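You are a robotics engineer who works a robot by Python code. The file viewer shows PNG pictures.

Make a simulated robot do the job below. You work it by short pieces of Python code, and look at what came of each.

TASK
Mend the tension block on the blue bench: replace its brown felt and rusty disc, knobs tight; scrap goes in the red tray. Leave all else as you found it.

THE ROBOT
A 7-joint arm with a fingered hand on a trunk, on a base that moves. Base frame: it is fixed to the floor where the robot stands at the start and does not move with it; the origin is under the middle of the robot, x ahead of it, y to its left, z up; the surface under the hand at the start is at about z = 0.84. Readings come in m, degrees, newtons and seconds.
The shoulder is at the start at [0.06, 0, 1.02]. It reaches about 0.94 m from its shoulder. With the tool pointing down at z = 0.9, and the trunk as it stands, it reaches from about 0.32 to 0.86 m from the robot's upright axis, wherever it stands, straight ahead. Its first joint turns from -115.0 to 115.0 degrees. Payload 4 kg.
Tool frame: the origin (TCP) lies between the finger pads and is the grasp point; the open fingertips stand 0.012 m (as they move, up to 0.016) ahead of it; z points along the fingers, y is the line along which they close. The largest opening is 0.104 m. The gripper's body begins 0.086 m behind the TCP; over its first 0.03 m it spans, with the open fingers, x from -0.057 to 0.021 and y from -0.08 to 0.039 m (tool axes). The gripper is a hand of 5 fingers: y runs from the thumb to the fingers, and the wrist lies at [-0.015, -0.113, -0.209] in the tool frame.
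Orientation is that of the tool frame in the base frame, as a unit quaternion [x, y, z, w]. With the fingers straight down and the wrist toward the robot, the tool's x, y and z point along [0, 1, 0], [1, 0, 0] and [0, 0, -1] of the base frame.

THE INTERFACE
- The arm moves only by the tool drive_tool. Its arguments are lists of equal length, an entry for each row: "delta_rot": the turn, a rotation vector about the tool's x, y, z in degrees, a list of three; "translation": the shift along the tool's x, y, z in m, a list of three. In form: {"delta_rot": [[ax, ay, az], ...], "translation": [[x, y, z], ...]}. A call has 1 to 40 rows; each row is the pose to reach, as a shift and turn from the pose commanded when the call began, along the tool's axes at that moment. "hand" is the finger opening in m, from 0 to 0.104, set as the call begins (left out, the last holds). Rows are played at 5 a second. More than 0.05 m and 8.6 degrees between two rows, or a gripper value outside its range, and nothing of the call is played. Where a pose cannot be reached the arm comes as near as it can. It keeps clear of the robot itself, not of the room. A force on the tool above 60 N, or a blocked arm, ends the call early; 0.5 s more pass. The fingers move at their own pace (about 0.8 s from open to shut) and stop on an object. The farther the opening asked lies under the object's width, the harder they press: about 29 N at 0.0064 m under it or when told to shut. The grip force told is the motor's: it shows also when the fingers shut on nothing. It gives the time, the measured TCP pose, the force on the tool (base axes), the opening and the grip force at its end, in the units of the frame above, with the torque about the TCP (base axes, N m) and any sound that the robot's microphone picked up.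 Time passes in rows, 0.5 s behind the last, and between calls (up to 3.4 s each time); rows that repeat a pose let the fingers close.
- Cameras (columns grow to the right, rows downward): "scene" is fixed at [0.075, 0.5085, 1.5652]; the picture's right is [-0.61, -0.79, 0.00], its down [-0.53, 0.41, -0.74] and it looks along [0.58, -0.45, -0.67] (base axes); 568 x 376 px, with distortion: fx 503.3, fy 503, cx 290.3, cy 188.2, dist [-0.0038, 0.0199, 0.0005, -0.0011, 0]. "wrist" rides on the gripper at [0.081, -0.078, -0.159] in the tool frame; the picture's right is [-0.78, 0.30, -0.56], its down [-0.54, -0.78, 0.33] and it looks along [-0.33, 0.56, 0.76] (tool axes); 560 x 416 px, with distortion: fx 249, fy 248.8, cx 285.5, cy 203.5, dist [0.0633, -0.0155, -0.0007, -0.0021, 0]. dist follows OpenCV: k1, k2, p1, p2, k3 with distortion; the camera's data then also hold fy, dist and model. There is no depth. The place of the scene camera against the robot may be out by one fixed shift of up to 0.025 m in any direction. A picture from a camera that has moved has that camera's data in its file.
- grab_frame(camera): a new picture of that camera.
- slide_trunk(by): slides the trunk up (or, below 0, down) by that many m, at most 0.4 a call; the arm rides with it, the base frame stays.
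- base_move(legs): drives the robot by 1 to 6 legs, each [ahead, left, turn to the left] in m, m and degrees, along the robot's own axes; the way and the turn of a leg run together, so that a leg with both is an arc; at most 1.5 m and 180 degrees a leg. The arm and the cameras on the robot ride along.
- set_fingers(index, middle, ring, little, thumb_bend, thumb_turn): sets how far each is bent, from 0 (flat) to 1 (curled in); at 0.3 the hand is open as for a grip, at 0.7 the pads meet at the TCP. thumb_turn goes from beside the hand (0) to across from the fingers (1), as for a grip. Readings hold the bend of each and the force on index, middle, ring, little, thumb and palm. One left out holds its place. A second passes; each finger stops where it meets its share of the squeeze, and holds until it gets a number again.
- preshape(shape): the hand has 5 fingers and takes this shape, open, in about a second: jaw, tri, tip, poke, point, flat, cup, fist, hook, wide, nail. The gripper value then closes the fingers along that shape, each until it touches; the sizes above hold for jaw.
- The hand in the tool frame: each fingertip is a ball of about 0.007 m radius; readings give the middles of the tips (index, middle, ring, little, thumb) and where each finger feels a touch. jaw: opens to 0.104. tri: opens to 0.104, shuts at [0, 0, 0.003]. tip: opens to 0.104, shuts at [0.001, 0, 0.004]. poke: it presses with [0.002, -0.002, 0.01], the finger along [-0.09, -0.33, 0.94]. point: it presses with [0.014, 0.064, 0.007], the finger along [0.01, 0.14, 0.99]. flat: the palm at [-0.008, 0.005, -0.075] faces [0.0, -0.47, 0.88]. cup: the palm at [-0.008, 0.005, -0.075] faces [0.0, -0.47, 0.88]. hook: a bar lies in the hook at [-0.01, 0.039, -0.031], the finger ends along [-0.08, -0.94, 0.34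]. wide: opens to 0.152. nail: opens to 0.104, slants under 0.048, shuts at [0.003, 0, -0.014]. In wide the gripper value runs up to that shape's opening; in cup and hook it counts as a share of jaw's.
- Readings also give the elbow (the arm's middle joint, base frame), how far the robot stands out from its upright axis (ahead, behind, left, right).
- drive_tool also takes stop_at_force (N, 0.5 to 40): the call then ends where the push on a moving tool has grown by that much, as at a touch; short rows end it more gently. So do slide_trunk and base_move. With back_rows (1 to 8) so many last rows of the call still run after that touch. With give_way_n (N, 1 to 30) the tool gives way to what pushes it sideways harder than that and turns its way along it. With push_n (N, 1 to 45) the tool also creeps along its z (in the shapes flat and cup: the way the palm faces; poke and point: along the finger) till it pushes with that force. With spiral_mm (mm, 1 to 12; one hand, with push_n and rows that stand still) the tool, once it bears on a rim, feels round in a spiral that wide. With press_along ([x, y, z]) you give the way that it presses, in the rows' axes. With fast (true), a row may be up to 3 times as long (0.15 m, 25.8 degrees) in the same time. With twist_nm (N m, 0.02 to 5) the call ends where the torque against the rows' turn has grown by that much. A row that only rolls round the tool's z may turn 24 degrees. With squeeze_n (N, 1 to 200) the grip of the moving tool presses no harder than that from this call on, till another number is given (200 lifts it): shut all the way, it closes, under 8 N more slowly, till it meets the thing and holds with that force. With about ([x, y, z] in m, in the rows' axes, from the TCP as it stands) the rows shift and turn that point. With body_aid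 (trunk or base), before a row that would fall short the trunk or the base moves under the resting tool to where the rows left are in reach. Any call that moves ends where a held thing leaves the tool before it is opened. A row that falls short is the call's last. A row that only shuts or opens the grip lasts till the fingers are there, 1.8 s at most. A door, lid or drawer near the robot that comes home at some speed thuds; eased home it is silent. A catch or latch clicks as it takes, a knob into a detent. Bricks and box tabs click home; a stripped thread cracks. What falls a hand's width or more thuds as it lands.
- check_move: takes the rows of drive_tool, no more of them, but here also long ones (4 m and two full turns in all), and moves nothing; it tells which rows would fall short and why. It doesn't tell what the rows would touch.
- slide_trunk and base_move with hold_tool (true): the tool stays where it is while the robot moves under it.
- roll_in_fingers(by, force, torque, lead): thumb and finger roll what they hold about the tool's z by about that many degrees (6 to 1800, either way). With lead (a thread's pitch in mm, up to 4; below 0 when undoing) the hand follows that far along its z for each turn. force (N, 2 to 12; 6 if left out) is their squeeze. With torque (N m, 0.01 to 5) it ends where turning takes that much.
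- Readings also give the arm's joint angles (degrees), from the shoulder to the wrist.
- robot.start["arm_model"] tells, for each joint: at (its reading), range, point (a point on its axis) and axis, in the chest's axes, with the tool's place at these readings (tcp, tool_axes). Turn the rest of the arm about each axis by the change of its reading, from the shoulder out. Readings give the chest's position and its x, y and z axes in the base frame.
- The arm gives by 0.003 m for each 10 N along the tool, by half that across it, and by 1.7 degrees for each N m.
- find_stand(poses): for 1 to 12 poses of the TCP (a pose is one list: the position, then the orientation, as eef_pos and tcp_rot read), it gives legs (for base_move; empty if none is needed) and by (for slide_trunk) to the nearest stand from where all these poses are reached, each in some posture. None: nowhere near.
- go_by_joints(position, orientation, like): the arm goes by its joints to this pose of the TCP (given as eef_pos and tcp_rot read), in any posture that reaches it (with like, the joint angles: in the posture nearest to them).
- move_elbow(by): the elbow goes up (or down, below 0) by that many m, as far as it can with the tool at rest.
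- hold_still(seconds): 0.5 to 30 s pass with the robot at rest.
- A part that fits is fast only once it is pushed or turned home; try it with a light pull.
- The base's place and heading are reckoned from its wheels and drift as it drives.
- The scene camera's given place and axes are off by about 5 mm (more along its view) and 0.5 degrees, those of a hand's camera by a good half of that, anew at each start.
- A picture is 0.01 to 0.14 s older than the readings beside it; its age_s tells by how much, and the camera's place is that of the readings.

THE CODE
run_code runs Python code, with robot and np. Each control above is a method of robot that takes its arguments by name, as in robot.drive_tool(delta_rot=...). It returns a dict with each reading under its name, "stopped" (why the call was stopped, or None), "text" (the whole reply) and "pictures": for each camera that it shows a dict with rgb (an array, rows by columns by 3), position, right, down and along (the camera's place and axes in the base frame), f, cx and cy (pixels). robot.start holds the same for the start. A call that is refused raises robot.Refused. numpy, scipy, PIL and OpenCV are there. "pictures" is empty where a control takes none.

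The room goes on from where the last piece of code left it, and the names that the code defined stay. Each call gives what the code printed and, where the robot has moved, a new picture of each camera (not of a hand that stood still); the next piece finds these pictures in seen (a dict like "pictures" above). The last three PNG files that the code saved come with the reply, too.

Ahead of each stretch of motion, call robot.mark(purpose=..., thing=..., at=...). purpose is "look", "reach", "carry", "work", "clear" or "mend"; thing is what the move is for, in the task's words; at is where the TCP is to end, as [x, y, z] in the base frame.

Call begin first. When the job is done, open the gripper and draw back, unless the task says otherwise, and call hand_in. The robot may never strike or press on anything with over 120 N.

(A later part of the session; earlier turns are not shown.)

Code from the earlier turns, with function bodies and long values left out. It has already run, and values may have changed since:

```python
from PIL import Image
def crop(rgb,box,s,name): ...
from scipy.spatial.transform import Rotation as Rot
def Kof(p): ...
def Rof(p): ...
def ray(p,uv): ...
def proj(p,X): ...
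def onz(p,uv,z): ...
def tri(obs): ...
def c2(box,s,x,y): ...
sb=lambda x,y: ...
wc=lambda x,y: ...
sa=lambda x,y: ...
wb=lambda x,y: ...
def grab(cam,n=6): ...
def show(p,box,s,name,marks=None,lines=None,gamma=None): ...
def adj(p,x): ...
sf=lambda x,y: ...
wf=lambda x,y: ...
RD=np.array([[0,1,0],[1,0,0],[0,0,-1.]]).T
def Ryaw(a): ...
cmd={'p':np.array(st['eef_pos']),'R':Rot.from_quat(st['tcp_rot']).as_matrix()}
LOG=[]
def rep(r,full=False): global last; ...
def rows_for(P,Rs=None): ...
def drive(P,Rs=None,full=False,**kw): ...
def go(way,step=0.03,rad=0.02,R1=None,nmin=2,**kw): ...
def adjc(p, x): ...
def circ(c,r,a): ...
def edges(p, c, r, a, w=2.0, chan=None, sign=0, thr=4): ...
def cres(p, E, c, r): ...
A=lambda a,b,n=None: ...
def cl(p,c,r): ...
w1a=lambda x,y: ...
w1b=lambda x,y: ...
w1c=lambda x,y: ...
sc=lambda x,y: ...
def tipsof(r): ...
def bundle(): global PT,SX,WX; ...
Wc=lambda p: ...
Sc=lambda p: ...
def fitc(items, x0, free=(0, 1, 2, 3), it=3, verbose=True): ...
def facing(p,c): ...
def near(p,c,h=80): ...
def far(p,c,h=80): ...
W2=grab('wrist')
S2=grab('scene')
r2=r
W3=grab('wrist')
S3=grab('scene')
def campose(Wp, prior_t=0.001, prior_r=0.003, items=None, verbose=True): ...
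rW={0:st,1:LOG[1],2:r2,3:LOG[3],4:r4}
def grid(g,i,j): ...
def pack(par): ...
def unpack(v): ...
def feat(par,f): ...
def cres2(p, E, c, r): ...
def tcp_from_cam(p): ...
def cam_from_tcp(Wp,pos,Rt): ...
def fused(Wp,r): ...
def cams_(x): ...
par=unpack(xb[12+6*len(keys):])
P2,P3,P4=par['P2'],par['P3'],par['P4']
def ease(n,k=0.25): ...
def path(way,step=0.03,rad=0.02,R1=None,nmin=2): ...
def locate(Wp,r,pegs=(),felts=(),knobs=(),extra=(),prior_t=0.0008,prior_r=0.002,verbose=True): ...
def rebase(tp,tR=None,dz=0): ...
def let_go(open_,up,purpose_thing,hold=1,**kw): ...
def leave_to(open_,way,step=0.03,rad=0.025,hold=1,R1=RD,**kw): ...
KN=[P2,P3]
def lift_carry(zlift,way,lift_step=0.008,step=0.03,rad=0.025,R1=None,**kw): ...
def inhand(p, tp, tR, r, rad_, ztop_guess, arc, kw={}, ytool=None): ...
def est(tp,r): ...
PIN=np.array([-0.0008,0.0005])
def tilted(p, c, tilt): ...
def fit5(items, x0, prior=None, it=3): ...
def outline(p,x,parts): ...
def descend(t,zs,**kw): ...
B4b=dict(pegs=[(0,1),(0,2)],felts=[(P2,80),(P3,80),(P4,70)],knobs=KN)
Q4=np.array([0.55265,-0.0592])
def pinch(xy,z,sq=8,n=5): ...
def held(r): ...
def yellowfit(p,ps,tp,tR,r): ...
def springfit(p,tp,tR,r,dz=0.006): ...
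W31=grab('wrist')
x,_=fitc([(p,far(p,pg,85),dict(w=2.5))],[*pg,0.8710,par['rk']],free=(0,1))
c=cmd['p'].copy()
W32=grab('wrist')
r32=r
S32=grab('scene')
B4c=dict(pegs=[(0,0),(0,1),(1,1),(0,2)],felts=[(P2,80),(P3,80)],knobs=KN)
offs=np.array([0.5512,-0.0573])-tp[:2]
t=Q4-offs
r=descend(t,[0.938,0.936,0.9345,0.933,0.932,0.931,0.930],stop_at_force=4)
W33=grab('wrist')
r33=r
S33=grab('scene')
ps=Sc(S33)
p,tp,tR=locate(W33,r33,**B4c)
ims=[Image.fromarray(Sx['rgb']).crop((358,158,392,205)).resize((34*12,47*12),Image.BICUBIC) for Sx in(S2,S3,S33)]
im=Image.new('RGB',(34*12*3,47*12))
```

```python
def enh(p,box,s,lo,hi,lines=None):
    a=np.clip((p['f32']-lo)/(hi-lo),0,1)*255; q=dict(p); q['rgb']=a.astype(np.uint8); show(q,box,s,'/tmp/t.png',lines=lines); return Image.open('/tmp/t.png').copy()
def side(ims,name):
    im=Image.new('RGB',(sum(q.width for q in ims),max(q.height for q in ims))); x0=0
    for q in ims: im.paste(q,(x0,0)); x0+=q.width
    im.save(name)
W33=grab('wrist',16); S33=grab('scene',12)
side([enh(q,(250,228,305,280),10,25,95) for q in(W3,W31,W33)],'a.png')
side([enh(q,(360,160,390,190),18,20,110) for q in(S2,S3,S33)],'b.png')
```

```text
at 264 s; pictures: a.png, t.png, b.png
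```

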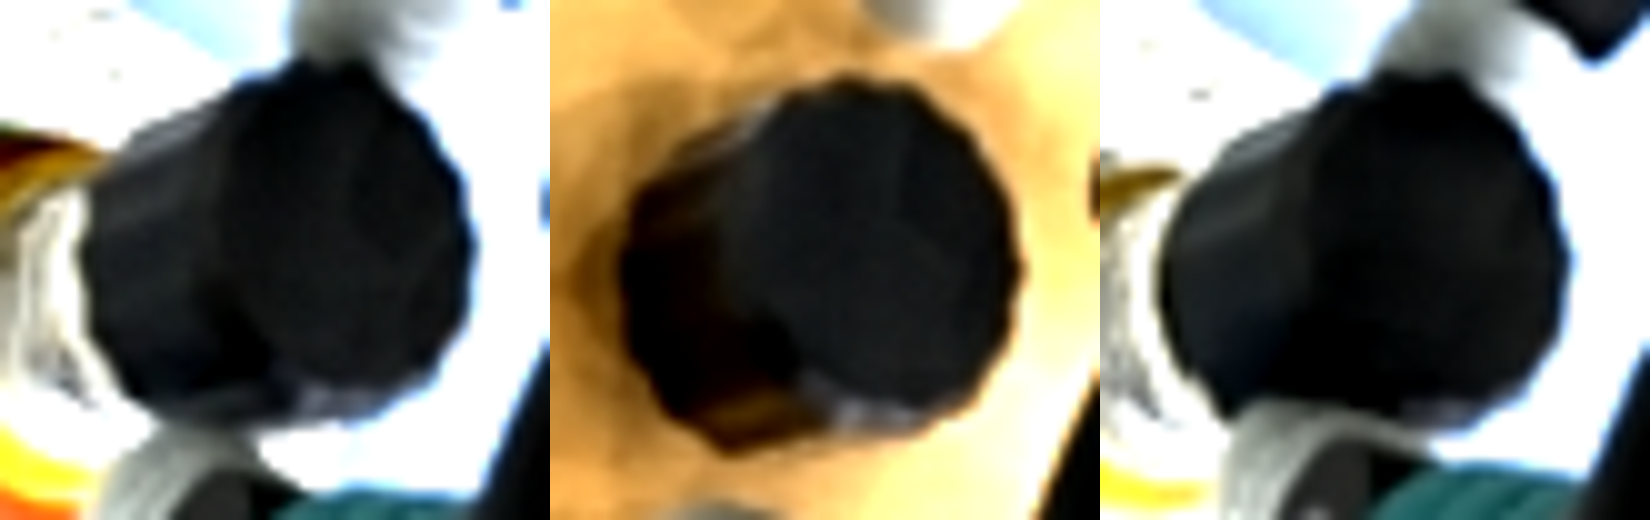

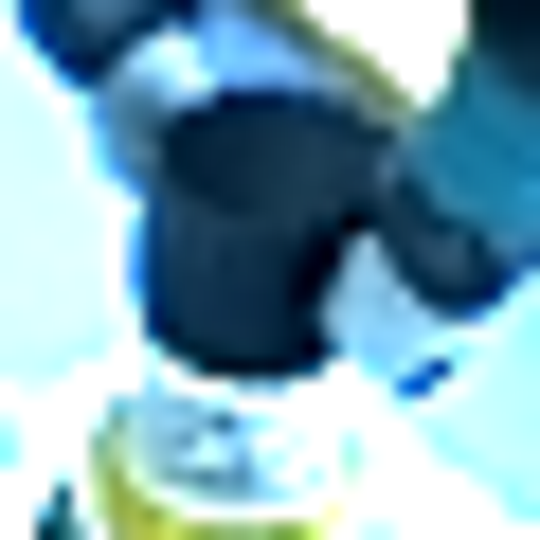

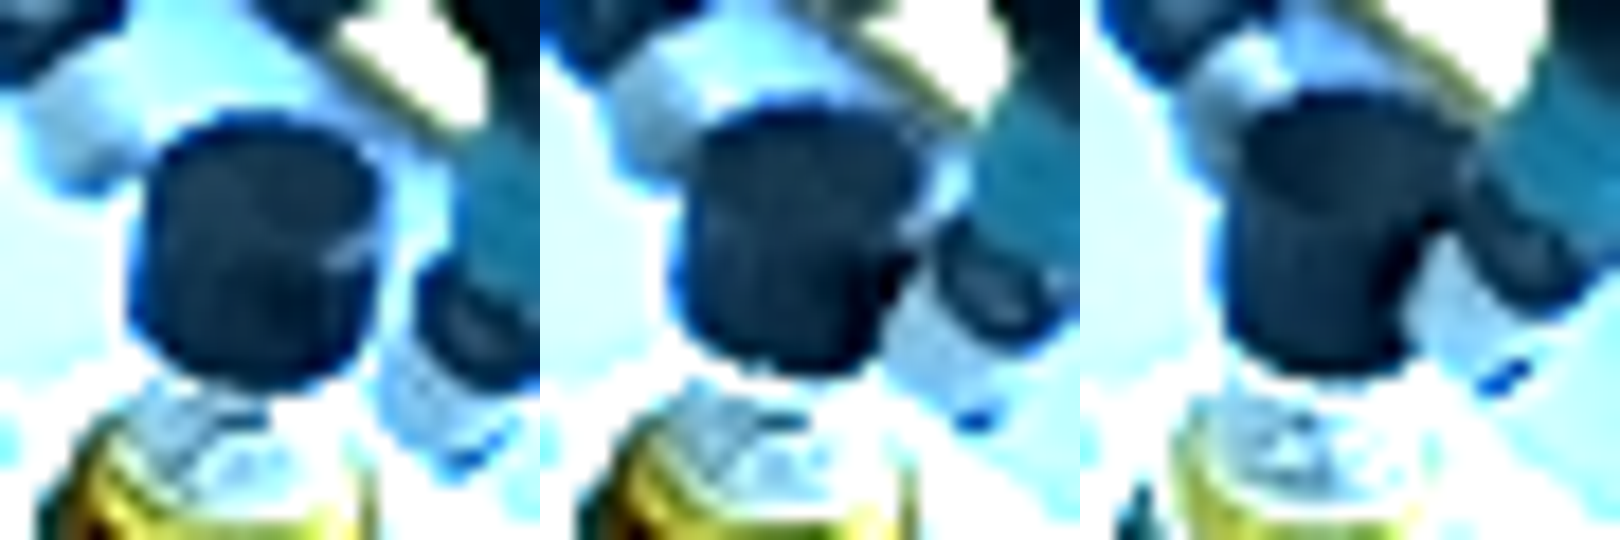

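```python
robot.mark(purpose='work',thing='knob of post 4',at=[0.554,-0.060,0.927])
r=drive([cmd['p']]*4,push_n=3,full=True)
W34=grab('wrist'); r34=r; S34=grab('scene')
def knobz(Wx,rx,Sx,Q,B):
    q,tq,tRq=locate(Wx,rx,**B)
    fitc([(q,far(q,Q,55),{})],[*Q,0.933,par['rk']],free=(2,)); fitc([(q,near(q,Q,38)-0.17,{})],[*Q,0.918,0.0131],free=(2,))
    s=Sc(Sx); fitc([(s,far(s,Q,25),{})],[*Q,0.933,0.0131],free=(2,)); fitc([(s,near(s,Q,30)-0.35,{})],[*Q,0.917,0.0131],free=(2,))
    return q,tq,tRq
p,tp,tR=knobz(W34,r34,S34,Q4,B4c)
```

```text
t 264.8 stop: None pos [0.553, -0.0619, 0.9284] d_cmd(mm) [-1.1 -1.4 -1.6] rot_err [ 0.    0.   -0.32] F [0.9, -0.3, 4.6] T [0.01, 0.01, 0.0] w 0.0197 g 10.1
   ff [10.2, 0.0, 0.0, 0.0, 9.8, 0.1] idx [-0.0006, 0.015, 0.0043] th [-0.0006, -0.0193, 0.0027] {'mean force': [0.27, -0.78, 2.28], 'touch': [[-0.0002, 0.0125, 0.0041], None, None, None, [-0.0016, -0.0144, 0.0038]], "joints allow a turn about the tool's z of": [190.0, -180.0]}
time_s: 264.8
eef_pos: [0.553, -0.0619, 0.9284]
tcp_rot: [0.709, 0.705, 0.0, 0.0]
contact_force: [0.9, -0.3, 4.6]
mean force: [0.27, -0.78, 2.28]
torque: [0.01, 0.01, 0.0]
width: 0.0197
grasp_force: 10.1
shape: tip
bend: [0.62, 1.0, 1.0, 1.0, 0.61, 1.0]
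finger forces: [10.2, 0.0, 0.0, 0.0, 9.8, 0.1]
fingertips: [[-0.0006, 0.015, 0.0043], [-0.0075, -0.0019, -0.0594], [-0.0253, -0.0041, -0.0654], [-0.0363, -0.0054, -0.0713], [-0.0006, -0.0193, 0.0027]]
touch: [[-0.0002, 0.0125, 0.0041], -, -, -, [-0.0016, -0.0144, 0.0038]]
joint angles: [23.5, 18.5, 14.3, 109.3, 8.2, 16.5, -18.3]
elbow: [0.1639, -0.0408, 1.3505]
joints allow a turn about the tool's z of: [190.0, -180.0]
trunk travel left (down, up): [-0.598, 0.392]
robot x, y, heading: [-0.0011, 0.0012, 0.1]
stands out: [0.597, 0.276, 0.276, 0.276]
chest position: [0.0008, 0.0004, 1.0182]
chest axes: [[1.0, 0.0, -0.0009], [0.0, 1.0, -0.0003], [0.0009, 0.0003, 1.0]]
corr [ 0.0004  0.0003 -0.0002  0.0008 -0.0009  0.002 ] rms px 0.27 | tcp [ 0.5542 -0.0609  0.9286] tilt [ 0.16 -0.09 -0.19] | minus cmd mm [ 0.1 -0.5 -1.4]
[ 0.5526 -0.0592  0.9354  0.0134] n [14] rms 0.2
[ 0.5526 -0.0592  0.9176  0.0131] n [10] rms 0.32
[ 0.5526 -0.0592  0.9357  0.0131] n [7] rms 0.11
[ 0.5526 -0.0592  0.9166  0.0131] n [8] rms 0.12
at 265 s; pictures: scene, wrist
```

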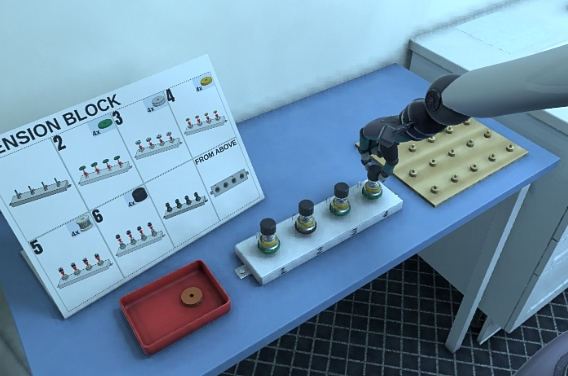

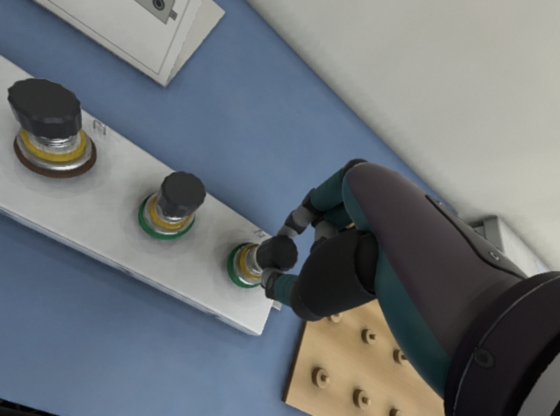

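```python
r=rep(robot.roll_in_fingers(by=1800,force=8,lead=1.0,torque=0.3),True)
W35=grab('wrist'); r35=r; S35=grab('scene')
s=Sc(S35); show(s,(345,145,405,205),14,'b.png',gamma=0.8)
show(Wc(W35),(215,205,315,305),9,'a.png',gamma=0.7)
```

```text
t 346.6 stop: None pos [0.5426, -0.0581, 0.924] d_cmd(mm) [-11.5   2.4  -6. ] rot_err [  -0.58    0.35 -163.01] F [6.4, -1.1, 0.5] T [0.02, -0.01, -0.04] w 0.0329 g 0.1
   ff [0.0, 0.0, 0.0, 0.1, 5.9, 0.1] idx [-0.0006, 0.0232, 0.0037] th [0.0018, -0.0277, 0.0037] {'mean force': [0.8, 3.48, 0.29], 'touch': [None, None, None, None, [0.0022, -0.0232, 0.0043]], 'fingers rolled': 1447.0, 'strokes': 30}
time_s: 346.6
eef_pos: [0.5426, -0.0581, 0.924]
tcp_rot: [0.804, -0.595, -0.004, 0.001]
contact_force: [6.4, -1.1, 0.5]
mean force: [0.8, 3.48, 0.29]
torque: [0.02, -0.01, -0.04]
width: 0.0329
grasp_force: 0.1
shape: tip
bend: [0.57, 0.93, 0.95, 0.96, 0.57, 1.0]
finger forces: [0.0, 0.0, 0.0, 0.1, 5.9, 0.1]
fingertips: [[-0.0006, 0.0232, 0.0037], [-0.009, -0.0036, -0.0478], [-0.0248, -0.0071, -0.0539], [-0.0357, -0.0087, -0.0623], [0.0018, -0.0277, 0.0037]]
touch: [-, -, -, -, [0.0022, -0.0232, 0.0043]]
joint angles: [-25.5, 58.7, -56.8, 63.3, 22.2, 107.6, 137.2]
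elbow: [0.3284, 0.1308, 1.1994]
trunk travel left (down, up): [-0.598, 0.392]
robot x, y, heading: [-0.001, 0.0012, 0.1]
stands out: [0.71, 0.276, 0.276, 0.276]
chest position: [0.0034, 0.0016, 1.0182]
chest axes: [[1.0, 0.0, -0.0027], [0.0, 1.0, -0.0009], [0.0027, 0.0009, 1.0]]
fingers rolled: 1447.0
strokes: 30
at 347 s; pictures: scene, wrist, b.png, a.png
```

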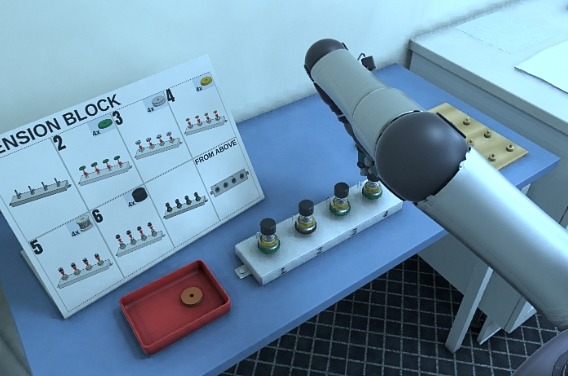

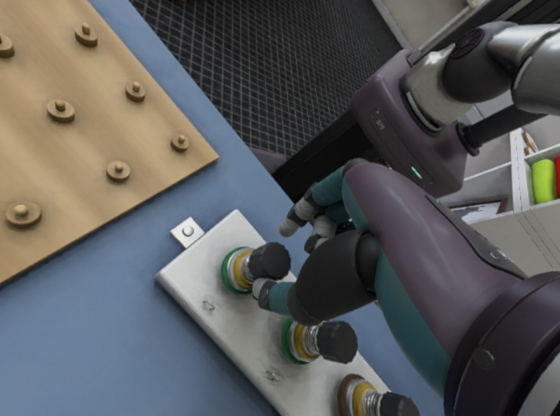

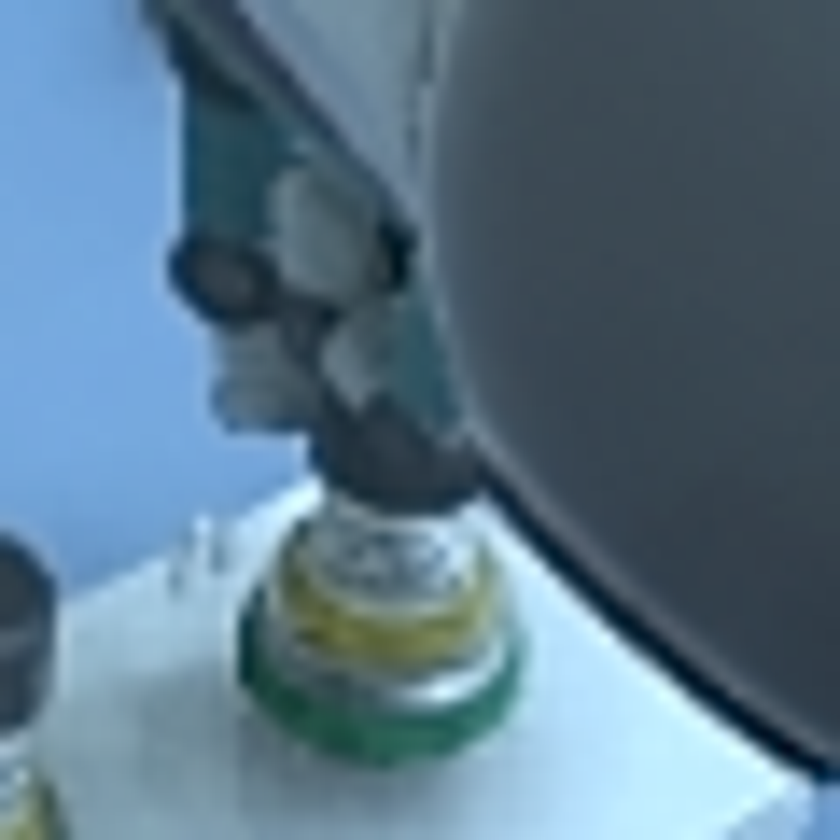

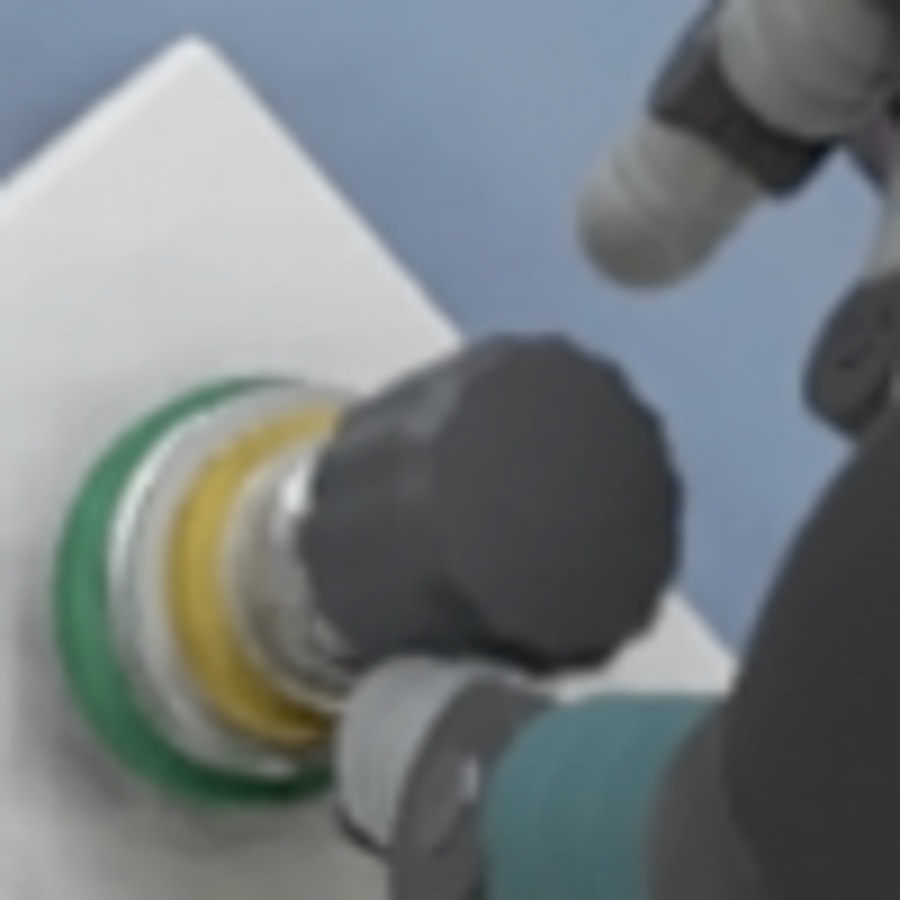

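```python
p,tp,tR=locate(W35,r35,pegs=[(0,0),(1,0),(0,1),(1,1),(2,0),(0,2)],felts=[(P4,70),(P3,50)],knobs=[P3],prior_t=0.001,prior_r=0.003)
fitc([(p,far(p,Q4,70),{})],[*Q4,0.932,par['rk']],free=(2,)); fitc([(p,near(p,Q4,45),{})],[*Q4,0.916,0.0131],free=(2,))
fitc([(p,far(p,P3,70),{})],[*P3,0.932,par['rk']],free=(2,)); fitc([(p,near(p,P3,45),{})],[*P3,0.916,0.0131],free=(2,))
fitc([(s,near(s,Q4,30)-0.2,{})],[*Q4,0.916,0.0131],free=(2,));fitc([(Sc(S2),near(s,Q4,30)-0.2,{})],[*Q4,0.916,0.0131],free=(2,))
print('knob in tool',tR.T@(np.array([*Q4,0.924])-tp))
show(p,(200,220,380,380),6,'a.png',lines=[cl(p,[*Q4,par['zk']],par['rk']),cl(p,[*P3,par['zk']],par['rk']),proj(p,circ([*P4,par['zf']],par['rf'],near(p,P4))),proj(p,circ([*P3,par['zf']],par['rf'],near(p,P3)))],gamma=0.7)
```

```text
corr [-0.0003  0.0003  0.0001 -0.005   0.0011  0.0003] rms px 0.28 | tcp [ 0.5411 -0.0577  0.924 ] tilt [  -0.73   -0.09 -162.96] | minus cmd mm [-13.    2.8  -6. ]
[ 0.5526 -0.0592  0.9305  0.0134] n [18] rms 0.44
[ 0.5526 -0.0592  0.9133  0.0131] n [10] rms 0.44
[0.5567 0.0209 0.9311 0.0134] n [18] rms 0.34
[0.5567 0.0209 0.9149 0.0131] n [12] rms 0.23
[ 0.5526 -0.0592  0.9153  0.0131] n [8] rms 0.13
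[ 0.5526 -0.0592  0.9156  0.0131] n [8] rms 0.18
knob in tool [ 0.0048 -0.0106 -0.0001]
at 347 s; pictures: a.png
```

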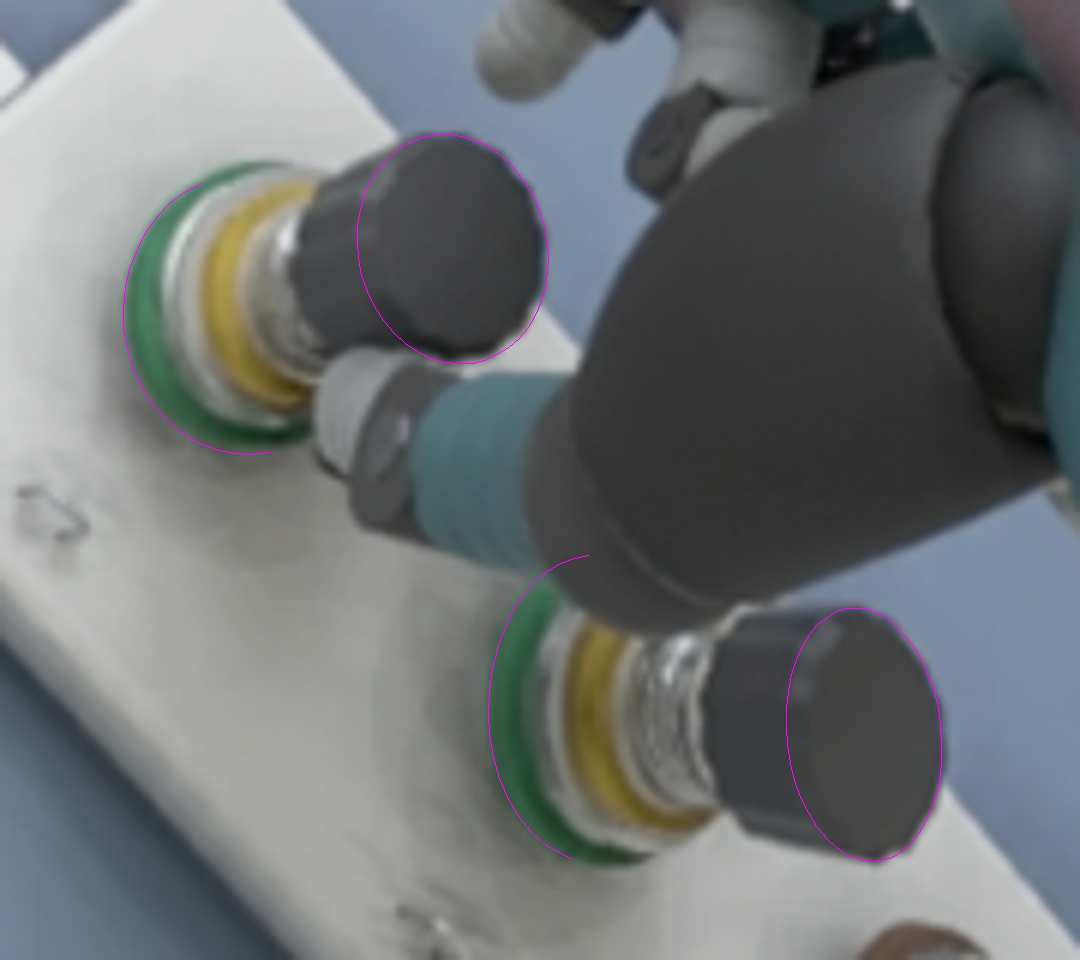

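```python
def yaw_rows(xy,z,a0,a1,step=8.0,lead=0.0,off=(0.0006,-0.0008)):
    # rows that turn the hand about a post; the pinch centre (tool x,y = off) stays on the axis
    n=int(np.ceil(abs(a1-a0)/step)); ang=a0+(a1-a0)*np.arange(1,n+1)/n
    Rs=[Ryaw(a) for a in ang]; P=[np.array([xy[0],xy[1],z+lead*(a-a0)/360])-R@np.array([off[0],off[1],0]) for a,R in zip(ang,Rs)]
    return P,Rs
cmd['p']=(tp+np.array(r35['eef_pos']))/2+[-0.001,0,0]; cmd['R']=Rot.from_matrix([tR,Rot.from_quat(r35['tcp_rot']).as_matrix()]).mean().as_matrix()
P,Rs=yaw_rows(Q4,0.9272,-163,20,step=8.3)
P=[cmd['p']*0.5+P[0]*0.5,P[0]]+P; Rs=[cmd['R'],Ryaw(-163)]+Rs
print(len(P),robot.check_move(**rows_for(P,Rs))['text'])
robot.mark(purpose='reach',thing='knob of post 4',at=[float(v) for v in P[-1]])
r=drive(P,Rs,hand=0.048,full=True)
W36=grab('wrist'); r36=r; S36=grab('scene')
p,tp,tR=knobz(W36,r36,S36,Q4,dict(pegs=[(0,0),(0,1),(1,1)],felts=[(P2,70),(P3,80)],knobs=KN))
print('knob in tool',tR.T@(np.array([*Q4,0.924])-tp))
show(p,(215,205,315,305),9,'a.png',gamma=0.7)
```

```text
25 would fall short: row 25 (row 25: joint 6, 7 at its end (1 is at the shoulder); short by 0.002 m and 143.0 degrees; another posture of the arm reaches the last pose; with body_aid the robot looks for a place from which the rows are in reach)
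fingertips at the last pose, as now bent (base frame): [[0.574, -0.051, 0.923], [0.552, -0.069, 0.975], [0.554, -0.085, 0.982], [0.557, -0.096, 0.989], [0.525, -0.067, 0.923]]
t 352.3 stop: None pos [0.5522, -0.0584, 0.9272] d_cmd(mm) [-1.4  1.1  0. ] rot_err [ 0.23  0.12 -0.05] F [-0.1, -0.2, 0.1] T [0.0, 0.0, 0.0] w 0.0479 g 0.1
   ff [0.1, 0.0, 0.0, 0.0, 0.0, 0.0] idx [-0.0004, 0.0313, 0.0033] th [-0.0002, -0.0329, 0.0034] {"joints allow a turn about the tool's z of": [210.0, -160.0]}
time_s: 352.3
eef_pos: [0.5522, -0.0584, 0.9272]
tcp_rot: [0.574, 0.819, 0.001, -0.002]
contact_force: [-0.1, -0.2, 0.1]
torque: [0.0, 0.0, 0.0]
width: 0.0479
grasp_force: 0.1
shape: tip
bend: [0.51, 0.93, 0.95, 0.96, 0.51, 1.0]
finger forces: [0.1, 0.0, 0.0, 0.0, 0.0, 0.0]
fingertips: [[-0.0004, 0.0313, 0.0033], [-0.009, -0.0036, -0.0478], [-0.0248, -0.0071, -0.0539], [-0.0357, -0.0087, -0.0623], [-0.0002, -0.0329, 0.0034]]
joint angles: [42.4, 23.7, 32.2, 105.7, 20.4, 24.5, -52.0]
elbow: [0.1645, -0.0918, 1.3362]
joints allow a turn about the tool's z of: [210.0, -160.0]
trunk travel left (down, up): [-0.598, 0.392]
robot x, y, heading: [-0.0011, 0.0012, 0.1]
stands out: [0.603, 0.276, 0.276, 0.276]
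chest position: [0.0015, 0.0005, 1.0185]
chest axes: [[1.0, 0.0, -0.0012], [0.0, 1.0, -0.0001], [0.0012, 0.0001, 1.0]]
corr [ 0.0001  0.0002 -0.0001 -0.0009  0.0001 -0.0004] rms px 0.24 | tcp [ 0.5526 -0.0581  0.9266] tilt [ 0.2   0.11 19.91] | minus cmd mm [-1.   1.4 -0.6]
[ 0.5526 -0.0592  0.931   0.0134] n [14] rms 0.2
[ 0.5526 -0.0592  0.9152  0.0131] n [9] rms 0.19
[ 0.5526 -0.0592  0.9321  0.0131] n [7] rms 0.09
[ 0.5526 -0.0592  0.9156  0.0131] n [8] rms 0.11
knob in tool [-0.001  -0.0003  0.0026]
at 352 s; pictures: scene, wrist, a.png
```

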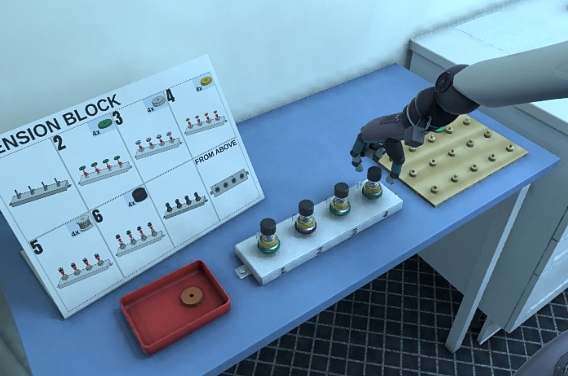

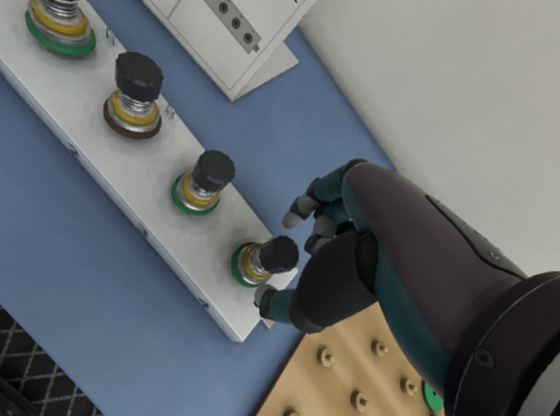

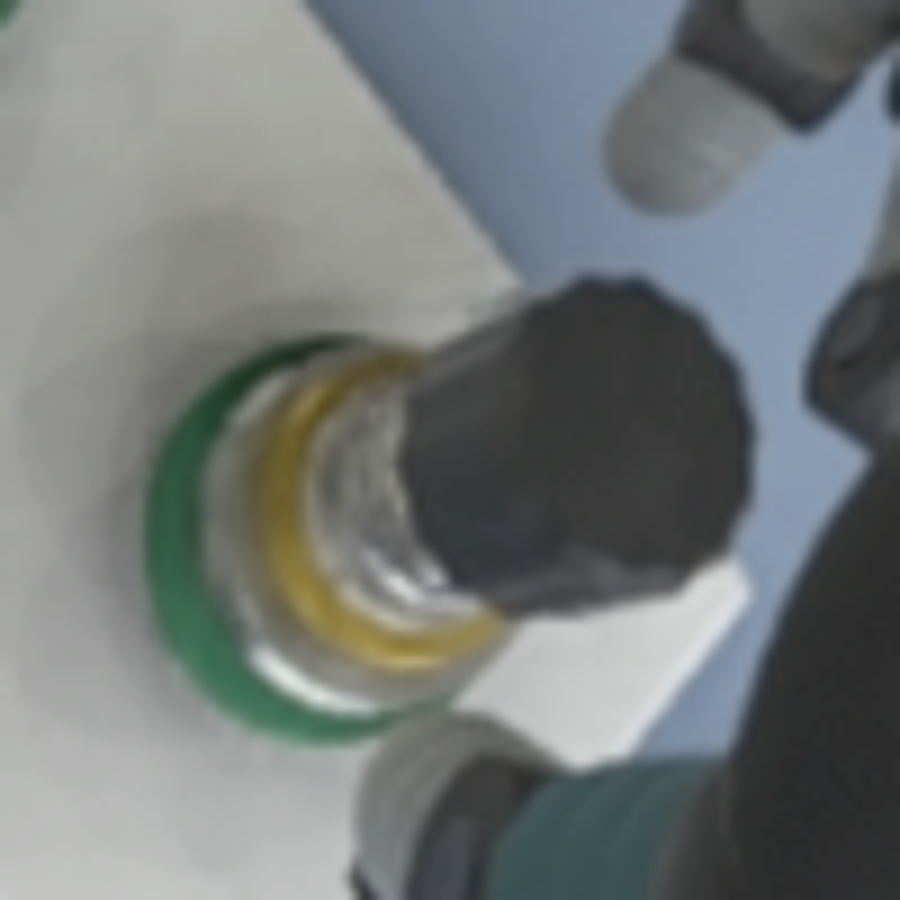

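```python
rebase(est(tp,r),tR)
R0=Ryaw(20); c=np.array([*Q4,0.9270])-R0@np.array([0.0005,-0.0008,0])
r=drive([c]*4,[R0]*4,hand=0.0,squeeze_n=25)
robot.mark(purpose='work',thing='knob of post 4',at=[float(v) for v in c])
P,Rs=yaw_rows(Q4,0.9270,20,-55,step=3.0,off=(0.0005,-0.0008))
r=drive(P,Rs,twist_nm=0.3,full=True)
def yaw_of(r): return Rot.from_matrix(Rot.from_quat(r['tcp_rot']).as_matrix()@RD.T).as_rotvec(degrees=True)[2]
print('yaw',yaw_of(r))
W37=grab('wrist'); r37=r; S37=grab('scene')
show(Wc(W37),(215,205,315,305),9,'a.png',gamma=0.7)
```

```text
t 353.6 stop: None pos [0.5536, -0.0599, 0.9264] d_cmd(mm) [ 0.  -0.5 -0.6] rot_err [0.   0.   0.27] F [-0.1, 0.7, -0.6] T [0.02, 0.0, 0.03] w 0.0224 g 21.2
   ff [2.9, 0.1, 0.0, 0.0, 2.0, 0.0] idx [-0.0004, 0.0186, 0.0041] th [0.0006, -0.02, 0.0028] {'mean force': [0.22, 0.24, 0.01], 'touch': [[-0.0005, 0.0125, 0.0045], None, None, None, [0.0011, -0.0128, 0.0026]], "joints allow a turn about the tool's z of": [210.0, -160.0]}
t 356.9 stop: stopped in row 8: the torque grew by the amount asked; the commanded pose is now the measured one pos [0.5556, -0.0599, 0.9267] d_cmd(mm) [ 2.9  0.2 -0.3] rot_err [-0.23 -0.07 53.7 ] F [-0.1, -0.5, 0.2] T [0.03, -0.07, 0.27] w 0.0164 g 24.7
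   ff [26.5, 0.0, 0.0, 0.0, 27.1, 0.1] idx [0.0019, 0.0153, 0.0041] th [-0.0018, -0.0186, 0.0019] {'touch': [[0.0009, 0.0116, 0.0046], None, None, None, [-0.0008, -0.0148, 0.002]], "joints allow a turn about the tool's z of": [190.0, -190.0], 'stopped in row 8': 'the torque grew by the amount asked; the commanded pose is now the measured one'}
time_s: 356.9
eef_pos: [0.5556, -0.0599, 0.9267]
tcp_rot: [0.715, 0.699, 0.0, 0.002]
contact_force: [-0.1, -0.5, 0.2]
torque: [0.03, -0.07, 0.27]
width: 0.0164
grasp_force: 24.7
shape: tip
bend: [0.63, 1.0, 1.0, 1.0, 0.62, 1.0]
finger forces: [26.5, 0.0, 0.0, 0.0, 27.1, 0.1]
fingertips: [[0.0019, 0.0153, 0.0041], [-0.0088, -0.0014, -0.0593], [-0.0248, -0.0036, -0.0663], [-0.0364, -0.0061, -0.0711], [-0.0018, -0.0186, 0.0019]]
touch: [[0.0009, 0.0116, 0.0046], -, -, -, [-0.0008, -0.0148, 0.002]]
joint angles: [19.2, 18.2, 9.8, 109.8, 10.1, 15.5, -18.6]
elbow: [0.1638, -0.0347, 1.347]
joints allow a turn about the tool's z of: [190.0, -190.0]
trunk travel left (down, up): [-0.598, 0.392]
robot x, y, heading: [-0.0011, 0.0012, 0.1]
stands out: [0.597, 0.276, 0.276, 0.276]
chest position: [0.0016, 0.0007, 1.0185]
chest axes: [[1.0, -0.0002, -0.0013], [0.0002, 1.0, -0.0003], [0.0013, 0.0003, 1.0]]
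stopped in row 8: the torque grew by the amount asked; the commanded pose is now the measured one
yaw -1.2965942390262744
at 357 s; pictures: scene, wrist, a.png
```

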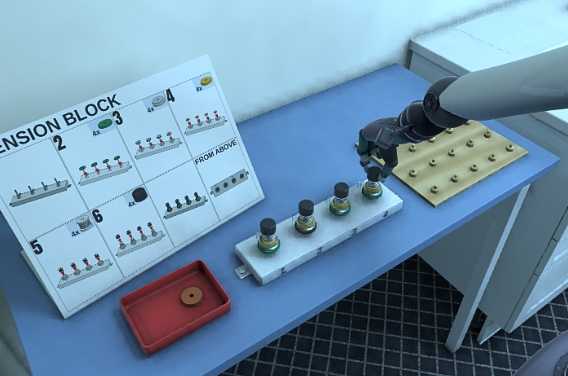

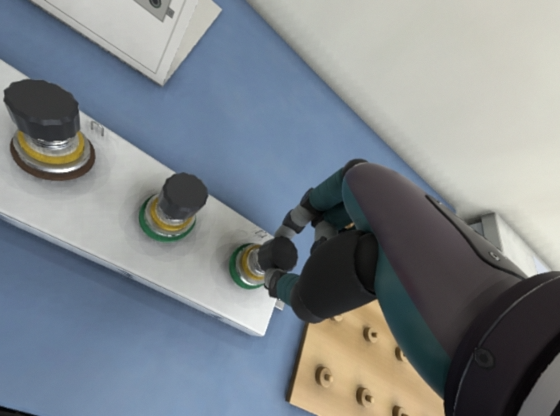

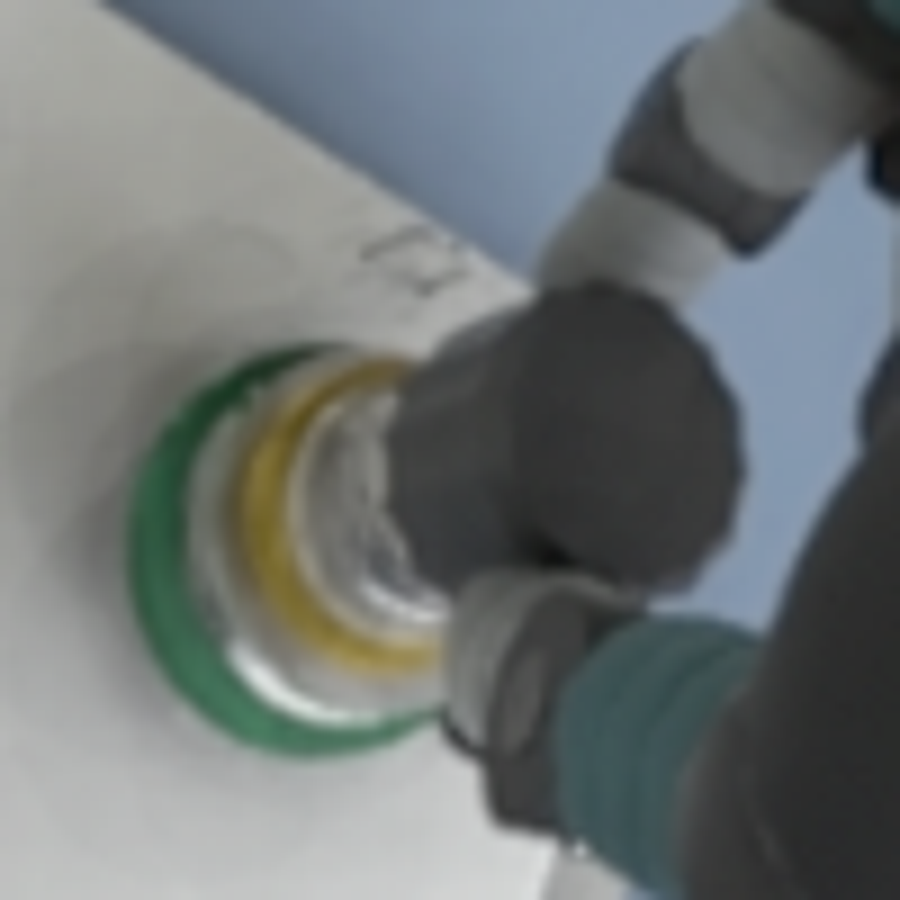

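```python
s=Sc(S37); a_,b_=onz(s,(65,319),0.8415),onz(s,(265,199),0.8415); e=(b_-a_)/np.linalg.norm(b_-a_)
o_,d_=ray(s,(207,54)); k=((b_-o_)@e)/(d_@e); print('sheet bottom right',b_,'top right',o_+k*d_)
p,tp,tR=locate(W37,r37,**B4c)
rebase(est(tp,r37),tR); c=cmd['p']; R0=Ryaw(-25); t=np.array([*P2,0.9272])-R0@np.array([0.0005,-0.0008,0])
robot.mark(purpose='reach',thing='knob of post 2',at=[float(v) for v in t])
r=leave_to(0.042,[[c[0],c[1],0.968],[t[0],t[1],0.968],t],hold=2,R1=R0)
W38=grab('wrist'); r38=r; S38=grab('scene')
P1=onz(s,sb(287,440),0.932)[:2]; print('P1',P1)
x,_=fitc([(s,far(s,P1,85),{}),(Wc(fused(W38,r38)),far(Wc(W38),P1,85),dict(w=3))],[*P1,par['zk'],par['rk']],free=(0,1)); P1=x[:2]
p,tp,tR=locate(W38,r38,felts=[(P2,60)],knobs=[P2,P1])
print('knob in tool',tR.T@(np.array([*P2,0.924])-tp))
show(p,(215,205,315,305),9,'a.png',lines=[cl(p,[*P2,par['zk']],par['rk'])],gamma=0.7)
```

```text
sheet bottom right [0.6938 0.0977 0.8415] top right [0.8469 0.109  1.1039]
corr [-0.0005  0.0004 -0.0003  0.0008 -0.0004  0.0015] rms px 0.29 | tcp [ 0.5546 -0.0594  0.9261] tilt [-0.08 -0.26 -1.16] | minus cmd mm [ 1.9  0.8 -0.9]
t 361.1 stop: None pos [0.5617, 0.1007, 0.9279] d_cmd(mm) [0.4 0.5 0.7] rot_err [ 0.16 -0.04 -0.42] F [-0.3, 0.2, -0.3] T [0.0, 0.0, 0.0] w 0.0424 g 0.0
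   ff [0.0, 0.0, 0.1, 0.0, 0.0, 0.0] idx [-0.0001, 0.0279, 0.0046] th [-0.0001, -0.0302, 0.0026] {"joints allow a turn about the tool's z of": [140.0, -220.0]}
P1 [0.5647 0.1811]
[0.5652 0.1803 0.9309 0.0134] n [22, 22] rms 0.34
corr [ 0.0003 -0.0012 -0.0008  0.0077  0.0001 -0.0012] rms px 0.45 | tcp [0.5619 0.1006 0.926 ] tilt [  0.62   0.14 -25.5 ] | minus cmd mm [ 0.6  0.4 -1.2]
knob in tool [-0.0002 -0.0012  0.002 ]
at 361 s; pictures: scene, wrist, a.png
```

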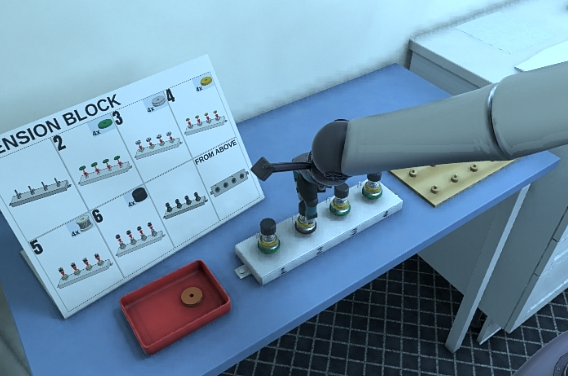

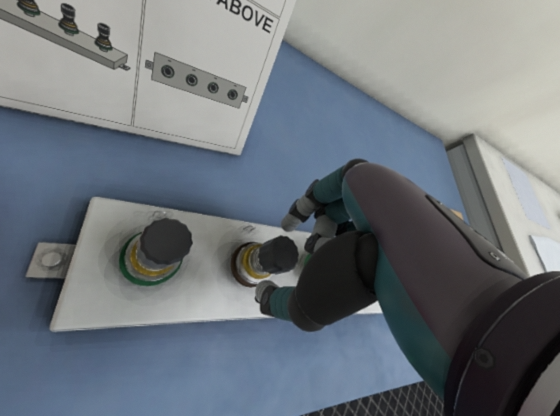

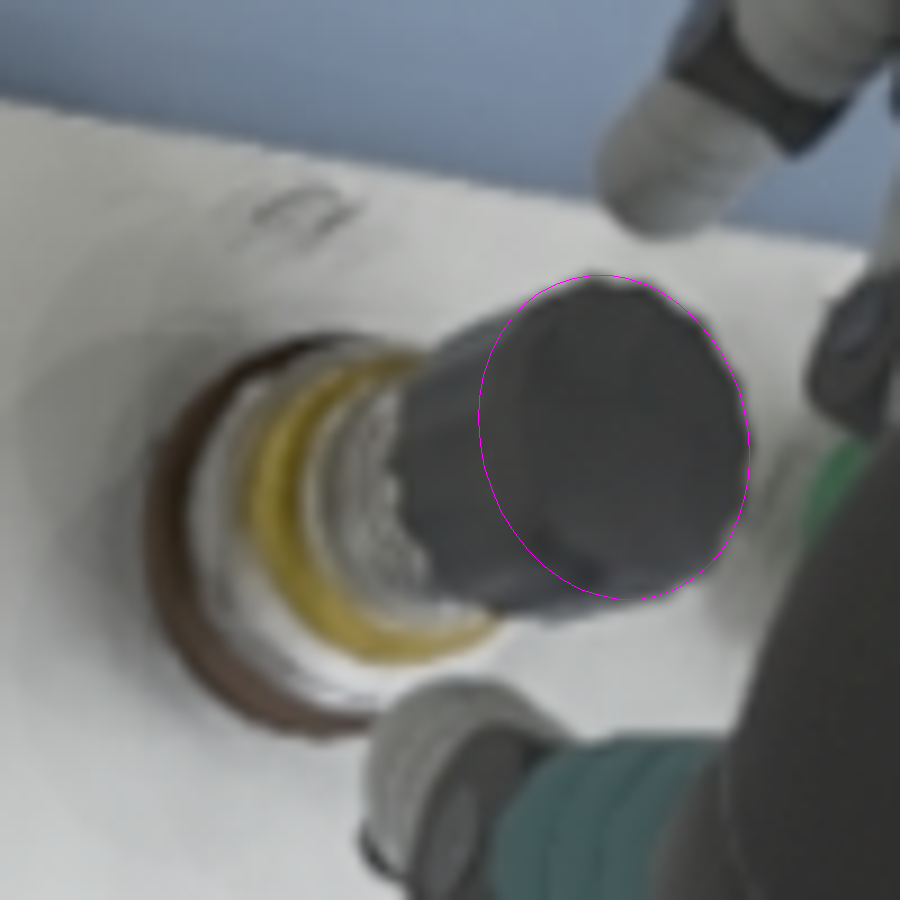

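```python
c=cmd['p']+[-0.0003,-0.0004,0]
r=drive([c]*6,[R0]*6,hand=0.0,squeeze_n=25)
robot.mark(purpose='work',thing='knob of post 2',at=[float(v) for v in c])
ax=(c+R0@np.array([0.0005,-0.0008,0]))[:2]
for a0,a1,stp in((-25,-18,3.5),(-18,-11,3.5),(-11,0,5.5)):
    P,Rs=yaw_rows(ax,c[2],a0,a1,step=stp,off=(0.0005,-0.0008))
    r=drive(P,Rs,twist_nm=0.7); print('yaw',yaw_of(r))
    if r['stopped']: break
```

```text
t 363.6 stop: None pos [0.5621, 0.1, 0.9269] d_cmd(mm) [ 1.1  0.2 -0.3] rot_err [ 0.06 -0.1  -0.42] F [0.6, 0.8, 0.4] T [-0.04, -0.06, 0.0] w 0.0191 g 25.2
   ff [23.5, 0.0, 0.0, 0.1, 23.2, 0.1] idx [0.0, 0.0157, 0.0041] th [0.0003, -0.0176, 0.0019] {'mean force': [0.17, -0.54, -0.23], 'touch': [[0.0011, 0.0132, 0.0041], None, None, None, [-0.0004, -0.0137, 0.0024]], "joints allow a turn about the tool's z of": [140.0, -220.0]}
t 364.5 stop: None pos [0.5622, 0.1, 0.9269] d_cmd(mm) [ 1.1  0.2 -0.3] rot_err [-0.19 -0.13 -0.64] F [-0.5, -0.1, 0.6] T [-0.03, -0.07, -0.04] w 0.0189 g 25.0
   ff [23.0, 0.1, 0.1, 0.0, 23.5, 0.0] idx [0.0, 0.0157, 0.0041] th [0.0001, -0.0182, 0.0027] {'touch': [[0.0003, 0.0121, 0.004], None, None, None, [-0.0005, -0.0141, 0.0023]], "joints allow a turn about the tool's z of": [150.0, -210.0]}
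yaw -18.644770867276307
t 365.3 stop: None pos [0.5626, 0.1001, 0.9269] d_cmd(mm) [ 1.4  0.2 -0.3] rot_err [-0.25 -0.06 -0.77] F [-0.6, -0.5, -0.1] T [-0.03, -0.06, -0.03] w 0.0189 g 25.4
   ff [22.6, 0.1, 0.0, 0.0, 23.8, 0.0] idx [0.0, 0.0157, 0.0041] th [0.0003, -0.0185, 0.0029] {'touch': [[0.0006, 0.0119, 0.0042], None, None, None, [0.0003, -0.014, 0.002]], "joints allow a turn about the tool's z of": [160.0, -210.0]}
yaw -11.767802026791465
t 366.3 stop: None pos [0.5625, 0.1002, 0.9269] d_cmd(mm) [ 1.2  0.2 -0.3] rot_err [ 0.16  0.   -0.32] F [1.0, -1.9, -0.6] T [0.02, -0.04, 0.01] w 0.0189 g 25.0
   ff [23.6, 0.1, 0.0, 0.0, 22.9, 0.0] idx [0.0, 0.0157, 0.0041] th [0.0003, -0.0185, 0.0029] {'touch': [[0.001, 0.0125, 0.0039], None, None, None, [0.0001, -0.014, 0.0021]], "joints allow a turn about the tool's z of": [170.0, -200.0]}
yaw -0.32416174523679053
at 366 s; pictures: scene, wrist
```

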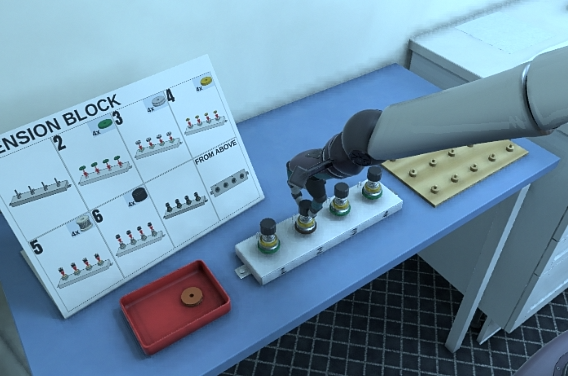

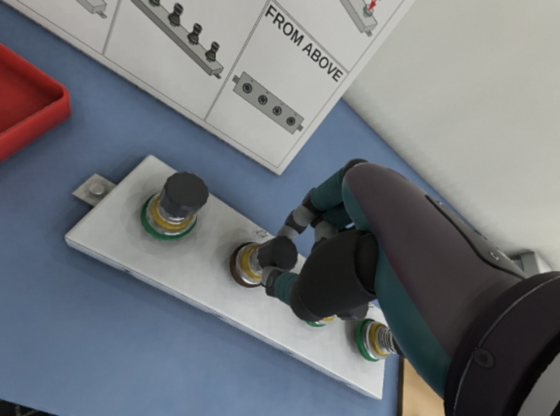

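```python
print([ (l['time_s'],k,l[k]) for l in LOG for k in l if 'sound' in k or 'heard' in k], [l['time_s'] for l in LOG if 'crack' in l['text'] or 'thud' in l['text'] or 'click' in l['text']])
r=rep(robot.roll_in_fingers(by=-1800,force=8,lead=-1.0),True)
print('yaw',yaw_of(r))
W39=grab('wrist'); r39=r; S39=grab('scene')
show(Wc(W39),(215,205,315,305),9,'a.png',gamma=0.7)
show(Sc(S39),(275,175,345,245),12,'b.png',gamma=0.8)
```

```text
[] []
t 440.9 stop: None pos [0.5618, 0.1004, 0.9297] d_cmd(mm) [0.5 0.4 2.5] rot_err [  0.    -0.25 179.19] F [-0.7, -0.3, 0.1] T [-0.02, 0.0, 0.01] w 0.0287 g 0.0
   ff [0.0, 0.0, 0.0, 0.0, 0.1, 0.0] idx [-0.0003, 0.0217, 0.0043] th [0.0, -0.023, 0.0031] {'mean force': [-0.42, -0.14, 0.0], 'fingers rolled': -900.0, 'strokes': 6}
time_s: 440.9
eef_pos: [0.5618, 0.1004, 0.9297]
tcp_rot: [-0.702, 0.712, 0.001, 0.001]
contact_force: [-0.7, -0.3, 0.1]
mean force: [-0.42, -0.14, 0.0]
torque: [-0.02, 0.0, 0.01]
width: 0.0287
grasp_force: 0.0
shape: tip
bend: [0.58, 0.93, 0.95, 0.96, 0.59, 1.0]
finger forces: [0.0, 0.0, 0.0, 0.0, 0.1, 0.0]
fingertips: [[-0.0003, 0.0217, 0.0043], [-0.008, -0.0034, -0.0477], [-0.0251, -0.0072, -0.0544], [-0.0366, -0.0079, -0.0621], [0.0, -0.023, 0.0031]]
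joint angles: [7.8, 60.5, 46.6, 49.7, -22.1, 114.7, -150.3]
elbow: [0.3603, -0.0399, 1.1872]
trunk travel left (down, up): [-0.596, 0.394]
robot x, y, heading: [-0.0011, 0.0012, 0.1]
stands out: [0.74, 0.276, 0.276, 0.276]
chest position: [0.0024, 0.0003, 1.015]
chest axes: [[1.0, 0.0, -0.0021], [0.0, 1.0, -0.0008], [0.0021, 0.0008, 1.0]]
fingers rolled: -900.0
strokes: 6
yaw 179.1894280123508
at 441 s; pictures: scene, wrist, a.png, b.png
```

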